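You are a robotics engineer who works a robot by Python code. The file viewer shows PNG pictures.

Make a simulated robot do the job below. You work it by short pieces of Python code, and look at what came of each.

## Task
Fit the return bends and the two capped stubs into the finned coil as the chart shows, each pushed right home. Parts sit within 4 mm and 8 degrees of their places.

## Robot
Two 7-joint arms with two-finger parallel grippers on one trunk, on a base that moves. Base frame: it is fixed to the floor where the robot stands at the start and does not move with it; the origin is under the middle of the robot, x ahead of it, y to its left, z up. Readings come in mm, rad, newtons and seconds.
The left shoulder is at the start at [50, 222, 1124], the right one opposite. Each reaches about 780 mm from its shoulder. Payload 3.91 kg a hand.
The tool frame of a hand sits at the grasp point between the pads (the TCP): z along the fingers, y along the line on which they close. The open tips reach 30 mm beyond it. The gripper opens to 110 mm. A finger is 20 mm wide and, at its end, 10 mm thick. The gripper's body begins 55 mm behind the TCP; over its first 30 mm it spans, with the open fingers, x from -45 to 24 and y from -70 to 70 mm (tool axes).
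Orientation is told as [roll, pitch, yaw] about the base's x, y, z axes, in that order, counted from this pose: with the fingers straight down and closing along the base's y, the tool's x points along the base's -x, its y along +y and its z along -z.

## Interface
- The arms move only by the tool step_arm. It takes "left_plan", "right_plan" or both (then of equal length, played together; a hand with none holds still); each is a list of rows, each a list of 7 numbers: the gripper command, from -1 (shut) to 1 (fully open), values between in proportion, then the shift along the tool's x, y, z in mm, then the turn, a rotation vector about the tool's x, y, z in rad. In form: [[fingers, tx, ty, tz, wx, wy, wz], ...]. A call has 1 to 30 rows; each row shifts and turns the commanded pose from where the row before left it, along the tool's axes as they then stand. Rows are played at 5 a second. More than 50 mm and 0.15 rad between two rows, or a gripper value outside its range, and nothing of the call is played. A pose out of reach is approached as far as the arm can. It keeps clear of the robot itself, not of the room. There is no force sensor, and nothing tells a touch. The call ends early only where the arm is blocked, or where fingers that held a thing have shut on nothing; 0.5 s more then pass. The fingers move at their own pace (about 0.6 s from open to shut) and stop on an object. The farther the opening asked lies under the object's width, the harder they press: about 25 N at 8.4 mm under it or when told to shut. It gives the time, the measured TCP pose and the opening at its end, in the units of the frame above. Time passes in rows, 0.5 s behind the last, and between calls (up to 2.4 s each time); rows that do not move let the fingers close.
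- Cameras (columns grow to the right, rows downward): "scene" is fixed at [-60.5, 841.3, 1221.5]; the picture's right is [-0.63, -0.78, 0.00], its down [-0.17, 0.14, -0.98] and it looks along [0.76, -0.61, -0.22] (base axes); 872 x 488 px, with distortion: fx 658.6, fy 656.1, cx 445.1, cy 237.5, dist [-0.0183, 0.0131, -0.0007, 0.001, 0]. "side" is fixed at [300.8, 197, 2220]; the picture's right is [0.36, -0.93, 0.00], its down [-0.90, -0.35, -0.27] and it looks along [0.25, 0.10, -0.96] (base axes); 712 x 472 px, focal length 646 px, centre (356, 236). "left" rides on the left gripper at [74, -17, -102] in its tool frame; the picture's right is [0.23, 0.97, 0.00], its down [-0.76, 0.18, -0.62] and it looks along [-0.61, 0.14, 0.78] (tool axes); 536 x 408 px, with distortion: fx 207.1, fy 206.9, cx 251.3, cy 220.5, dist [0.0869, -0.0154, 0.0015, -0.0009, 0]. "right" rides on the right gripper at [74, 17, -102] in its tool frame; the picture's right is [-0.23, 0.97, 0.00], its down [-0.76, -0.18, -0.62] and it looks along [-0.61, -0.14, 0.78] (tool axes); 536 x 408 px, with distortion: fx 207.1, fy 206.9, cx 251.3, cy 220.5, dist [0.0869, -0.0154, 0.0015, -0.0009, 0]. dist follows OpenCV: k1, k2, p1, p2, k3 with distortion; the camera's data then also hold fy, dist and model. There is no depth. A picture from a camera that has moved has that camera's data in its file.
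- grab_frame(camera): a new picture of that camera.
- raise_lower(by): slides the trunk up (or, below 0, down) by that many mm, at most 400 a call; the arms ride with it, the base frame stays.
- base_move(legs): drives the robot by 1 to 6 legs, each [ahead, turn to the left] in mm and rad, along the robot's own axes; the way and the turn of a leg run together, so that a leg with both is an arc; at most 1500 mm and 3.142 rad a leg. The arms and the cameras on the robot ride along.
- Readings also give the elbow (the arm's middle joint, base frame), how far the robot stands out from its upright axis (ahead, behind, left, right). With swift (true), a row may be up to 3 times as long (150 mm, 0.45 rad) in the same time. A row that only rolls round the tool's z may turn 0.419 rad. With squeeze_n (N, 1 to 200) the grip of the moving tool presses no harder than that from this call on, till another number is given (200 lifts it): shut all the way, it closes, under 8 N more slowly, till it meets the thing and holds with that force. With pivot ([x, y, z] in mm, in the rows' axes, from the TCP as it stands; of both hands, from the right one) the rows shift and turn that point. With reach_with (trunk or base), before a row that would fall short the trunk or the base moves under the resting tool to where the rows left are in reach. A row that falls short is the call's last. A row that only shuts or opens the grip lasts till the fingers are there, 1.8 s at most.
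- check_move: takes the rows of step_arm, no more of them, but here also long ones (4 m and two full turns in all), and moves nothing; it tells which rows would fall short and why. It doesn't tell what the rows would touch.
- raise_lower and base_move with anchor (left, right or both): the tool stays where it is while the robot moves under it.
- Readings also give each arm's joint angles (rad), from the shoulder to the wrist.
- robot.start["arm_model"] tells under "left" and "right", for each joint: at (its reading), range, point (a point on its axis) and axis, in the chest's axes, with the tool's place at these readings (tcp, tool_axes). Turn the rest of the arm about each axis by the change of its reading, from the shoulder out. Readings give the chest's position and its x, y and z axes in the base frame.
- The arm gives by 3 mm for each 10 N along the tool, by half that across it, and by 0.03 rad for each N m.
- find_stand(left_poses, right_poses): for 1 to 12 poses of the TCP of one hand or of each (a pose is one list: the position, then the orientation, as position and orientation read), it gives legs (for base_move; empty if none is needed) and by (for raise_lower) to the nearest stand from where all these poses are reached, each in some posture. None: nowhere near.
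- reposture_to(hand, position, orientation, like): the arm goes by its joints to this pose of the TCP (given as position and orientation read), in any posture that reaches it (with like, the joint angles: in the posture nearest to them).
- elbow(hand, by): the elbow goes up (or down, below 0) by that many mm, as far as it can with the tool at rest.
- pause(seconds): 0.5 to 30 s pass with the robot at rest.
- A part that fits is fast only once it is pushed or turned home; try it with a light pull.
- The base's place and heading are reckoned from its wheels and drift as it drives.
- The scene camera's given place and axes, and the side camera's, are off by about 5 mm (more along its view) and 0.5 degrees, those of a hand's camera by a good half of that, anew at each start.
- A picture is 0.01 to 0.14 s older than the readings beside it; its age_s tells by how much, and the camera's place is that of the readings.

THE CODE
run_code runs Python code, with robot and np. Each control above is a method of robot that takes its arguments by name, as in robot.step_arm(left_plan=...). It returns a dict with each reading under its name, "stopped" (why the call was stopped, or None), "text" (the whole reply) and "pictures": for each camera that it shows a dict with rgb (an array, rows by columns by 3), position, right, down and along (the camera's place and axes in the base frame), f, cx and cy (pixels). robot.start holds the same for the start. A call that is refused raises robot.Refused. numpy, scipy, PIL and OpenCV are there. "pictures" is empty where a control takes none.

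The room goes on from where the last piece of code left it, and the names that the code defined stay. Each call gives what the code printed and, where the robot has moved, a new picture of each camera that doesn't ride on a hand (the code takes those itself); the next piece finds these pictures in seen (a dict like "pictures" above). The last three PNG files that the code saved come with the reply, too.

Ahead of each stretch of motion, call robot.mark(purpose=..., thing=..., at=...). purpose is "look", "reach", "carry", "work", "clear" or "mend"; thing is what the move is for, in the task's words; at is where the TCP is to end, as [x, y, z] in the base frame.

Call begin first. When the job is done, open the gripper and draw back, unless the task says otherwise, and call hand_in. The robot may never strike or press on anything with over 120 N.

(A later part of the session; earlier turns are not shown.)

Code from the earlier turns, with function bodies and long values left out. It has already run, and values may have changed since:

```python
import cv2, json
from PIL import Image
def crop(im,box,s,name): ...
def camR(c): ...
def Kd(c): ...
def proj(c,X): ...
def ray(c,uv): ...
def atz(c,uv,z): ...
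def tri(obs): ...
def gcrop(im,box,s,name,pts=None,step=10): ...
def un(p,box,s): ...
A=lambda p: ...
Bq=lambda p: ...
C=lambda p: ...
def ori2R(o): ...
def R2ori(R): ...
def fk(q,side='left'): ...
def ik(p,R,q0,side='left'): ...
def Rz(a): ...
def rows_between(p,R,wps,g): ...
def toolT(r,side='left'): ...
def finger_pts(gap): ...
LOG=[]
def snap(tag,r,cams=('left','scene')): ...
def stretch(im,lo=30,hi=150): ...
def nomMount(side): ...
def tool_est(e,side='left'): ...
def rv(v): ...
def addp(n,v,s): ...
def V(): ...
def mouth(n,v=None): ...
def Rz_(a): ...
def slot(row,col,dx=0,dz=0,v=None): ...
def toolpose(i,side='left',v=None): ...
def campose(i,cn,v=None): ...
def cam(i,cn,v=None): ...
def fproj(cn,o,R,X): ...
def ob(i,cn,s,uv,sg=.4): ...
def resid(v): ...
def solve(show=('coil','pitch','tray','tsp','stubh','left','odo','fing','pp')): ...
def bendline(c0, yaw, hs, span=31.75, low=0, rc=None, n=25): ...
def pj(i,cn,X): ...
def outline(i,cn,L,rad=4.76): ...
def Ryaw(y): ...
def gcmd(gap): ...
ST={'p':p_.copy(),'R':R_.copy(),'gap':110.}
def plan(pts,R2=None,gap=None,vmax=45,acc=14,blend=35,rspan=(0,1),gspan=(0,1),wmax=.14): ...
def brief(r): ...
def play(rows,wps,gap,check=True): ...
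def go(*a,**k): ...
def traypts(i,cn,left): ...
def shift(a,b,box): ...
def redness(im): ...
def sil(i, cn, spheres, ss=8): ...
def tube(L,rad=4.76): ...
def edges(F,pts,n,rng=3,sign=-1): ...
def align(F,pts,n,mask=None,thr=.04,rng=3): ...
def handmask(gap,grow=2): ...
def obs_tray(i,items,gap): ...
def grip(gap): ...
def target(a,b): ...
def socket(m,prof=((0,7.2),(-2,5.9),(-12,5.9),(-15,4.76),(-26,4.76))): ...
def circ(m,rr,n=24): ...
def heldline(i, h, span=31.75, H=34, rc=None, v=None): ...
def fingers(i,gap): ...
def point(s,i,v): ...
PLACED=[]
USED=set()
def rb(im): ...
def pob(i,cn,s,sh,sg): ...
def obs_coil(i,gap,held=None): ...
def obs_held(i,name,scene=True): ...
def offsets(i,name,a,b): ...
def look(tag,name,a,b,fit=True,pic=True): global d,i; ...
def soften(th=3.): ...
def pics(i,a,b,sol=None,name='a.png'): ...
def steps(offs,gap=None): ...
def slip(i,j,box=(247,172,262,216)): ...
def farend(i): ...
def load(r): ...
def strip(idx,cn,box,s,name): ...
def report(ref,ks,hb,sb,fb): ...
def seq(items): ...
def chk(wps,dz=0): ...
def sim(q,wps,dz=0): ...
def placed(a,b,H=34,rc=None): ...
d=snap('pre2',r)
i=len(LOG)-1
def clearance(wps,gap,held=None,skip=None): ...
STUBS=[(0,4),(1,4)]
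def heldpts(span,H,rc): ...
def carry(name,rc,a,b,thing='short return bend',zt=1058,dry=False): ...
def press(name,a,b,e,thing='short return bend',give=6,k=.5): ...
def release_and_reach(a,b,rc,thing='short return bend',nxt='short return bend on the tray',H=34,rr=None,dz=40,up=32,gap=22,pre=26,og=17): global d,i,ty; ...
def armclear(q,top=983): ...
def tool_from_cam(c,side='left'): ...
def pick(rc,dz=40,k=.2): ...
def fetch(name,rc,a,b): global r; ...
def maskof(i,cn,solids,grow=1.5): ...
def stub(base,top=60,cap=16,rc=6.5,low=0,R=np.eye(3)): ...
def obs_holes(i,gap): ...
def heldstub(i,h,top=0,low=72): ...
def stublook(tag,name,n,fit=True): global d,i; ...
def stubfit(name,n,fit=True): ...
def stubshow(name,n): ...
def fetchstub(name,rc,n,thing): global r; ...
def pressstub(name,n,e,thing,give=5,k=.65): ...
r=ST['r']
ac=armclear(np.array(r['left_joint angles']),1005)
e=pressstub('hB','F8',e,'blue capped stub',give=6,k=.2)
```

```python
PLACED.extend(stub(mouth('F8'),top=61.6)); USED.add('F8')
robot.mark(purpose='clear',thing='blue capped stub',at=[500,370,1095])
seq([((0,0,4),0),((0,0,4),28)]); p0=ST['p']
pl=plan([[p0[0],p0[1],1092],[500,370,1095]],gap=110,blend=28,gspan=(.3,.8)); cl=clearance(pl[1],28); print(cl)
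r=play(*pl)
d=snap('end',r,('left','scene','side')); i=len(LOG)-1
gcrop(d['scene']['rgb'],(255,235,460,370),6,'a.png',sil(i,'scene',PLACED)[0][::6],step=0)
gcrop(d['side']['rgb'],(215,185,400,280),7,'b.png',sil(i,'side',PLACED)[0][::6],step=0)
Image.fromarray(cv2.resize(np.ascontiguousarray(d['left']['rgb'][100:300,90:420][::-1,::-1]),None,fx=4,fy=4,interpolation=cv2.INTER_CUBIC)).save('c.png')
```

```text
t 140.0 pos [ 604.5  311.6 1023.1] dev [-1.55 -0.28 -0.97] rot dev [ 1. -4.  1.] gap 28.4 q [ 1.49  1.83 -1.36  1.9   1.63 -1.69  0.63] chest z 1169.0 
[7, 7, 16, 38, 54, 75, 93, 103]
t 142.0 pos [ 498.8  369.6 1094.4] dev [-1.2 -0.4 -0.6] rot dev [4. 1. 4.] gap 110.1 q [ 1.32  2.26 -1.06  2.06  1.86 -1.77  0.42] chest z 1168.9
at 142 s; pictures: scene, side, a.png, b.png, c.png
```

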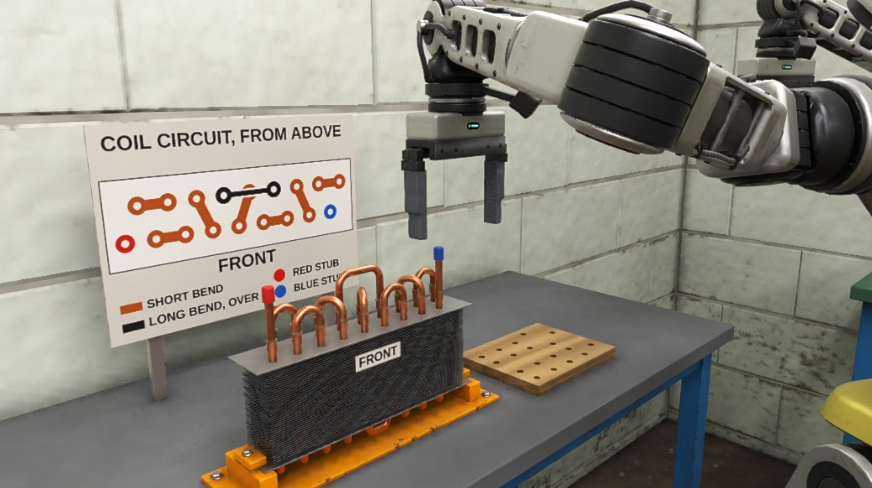

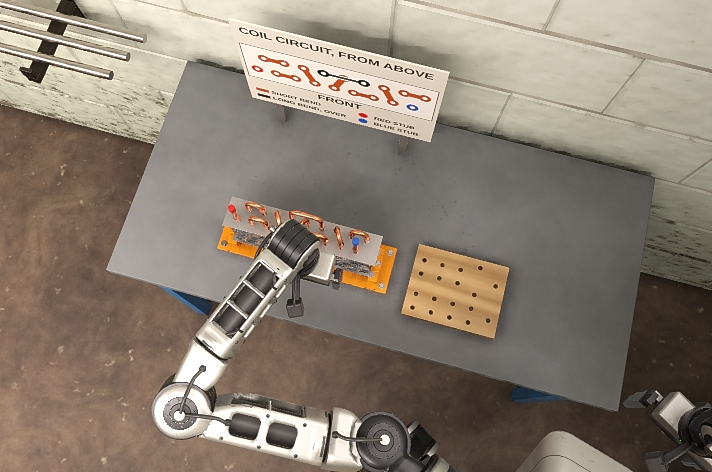

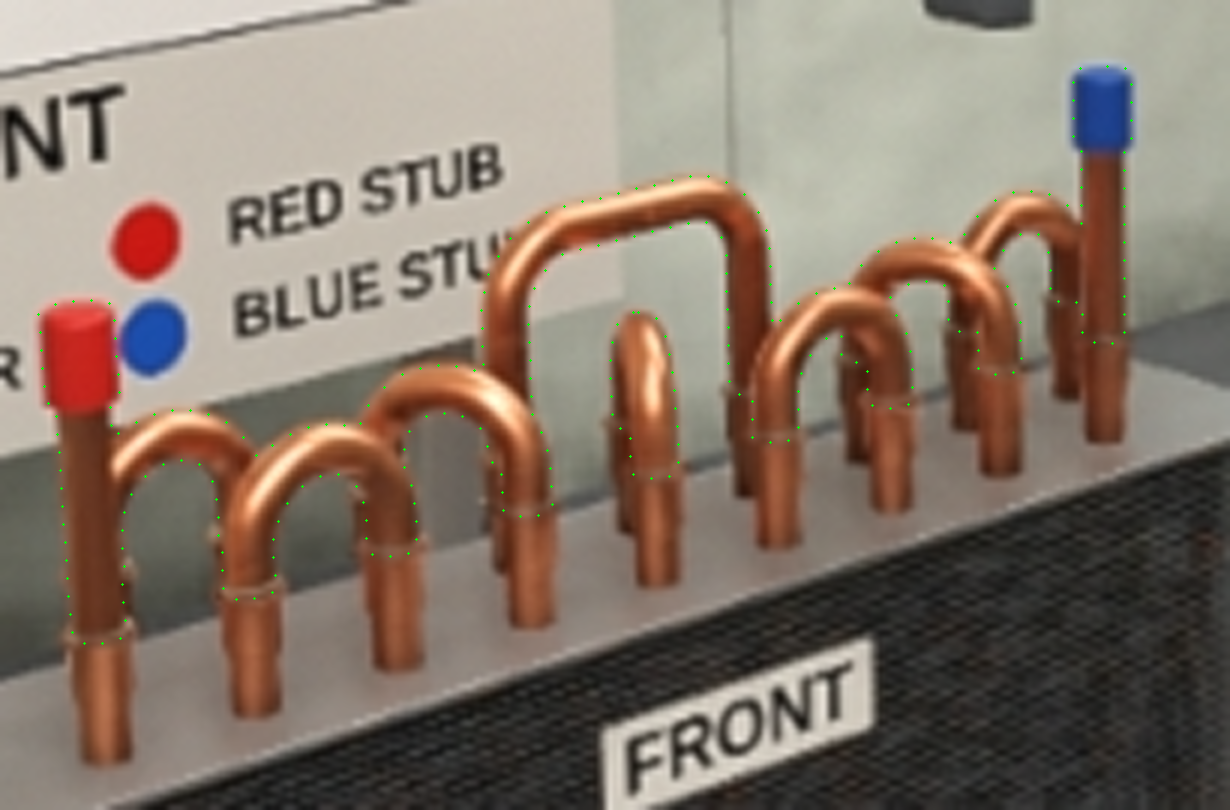

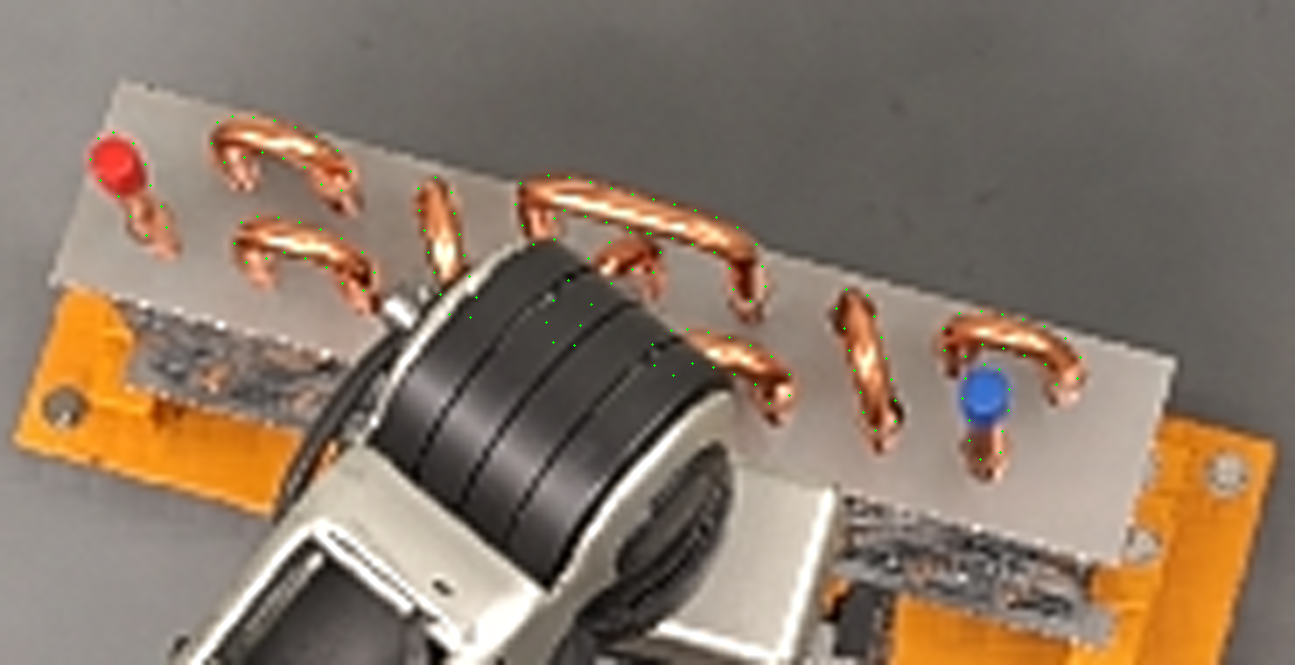

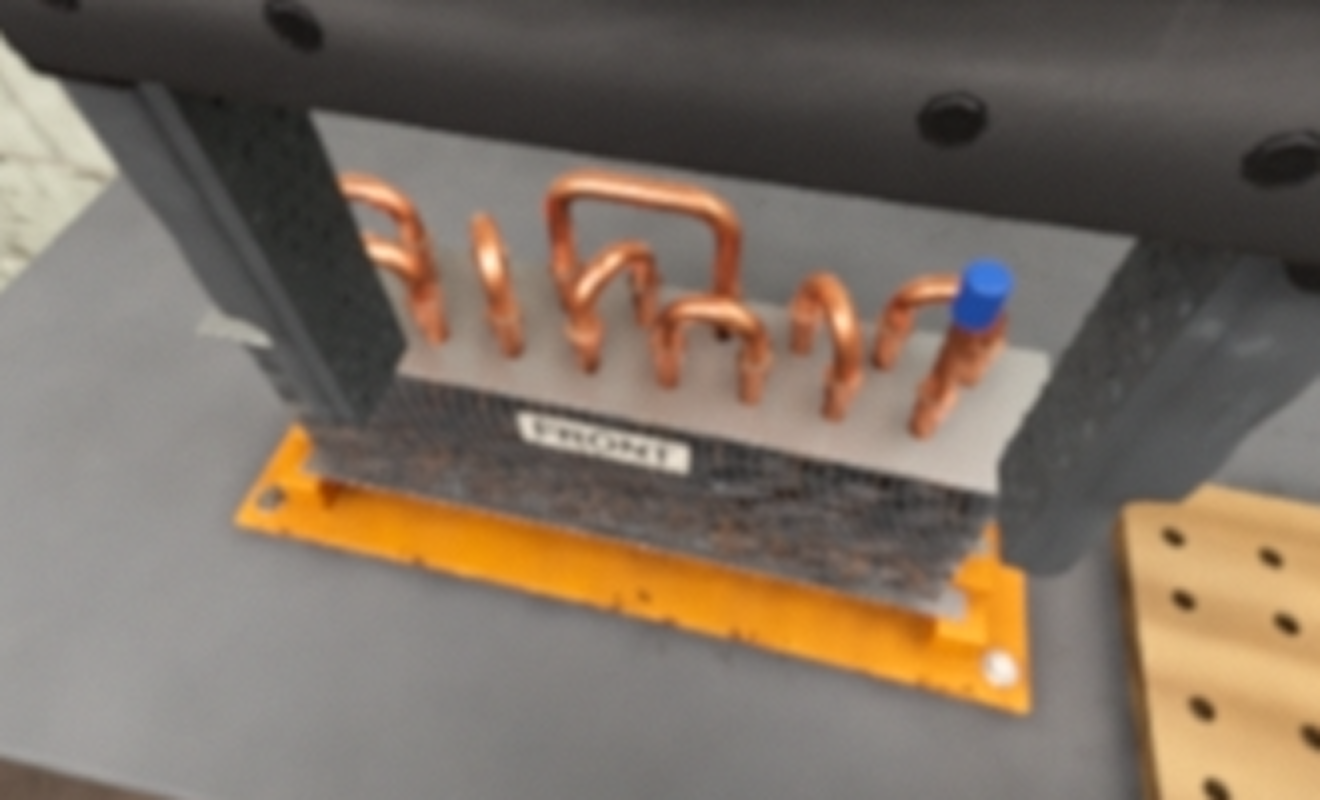

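Request:
hand_in()

```text
Handed in.
```

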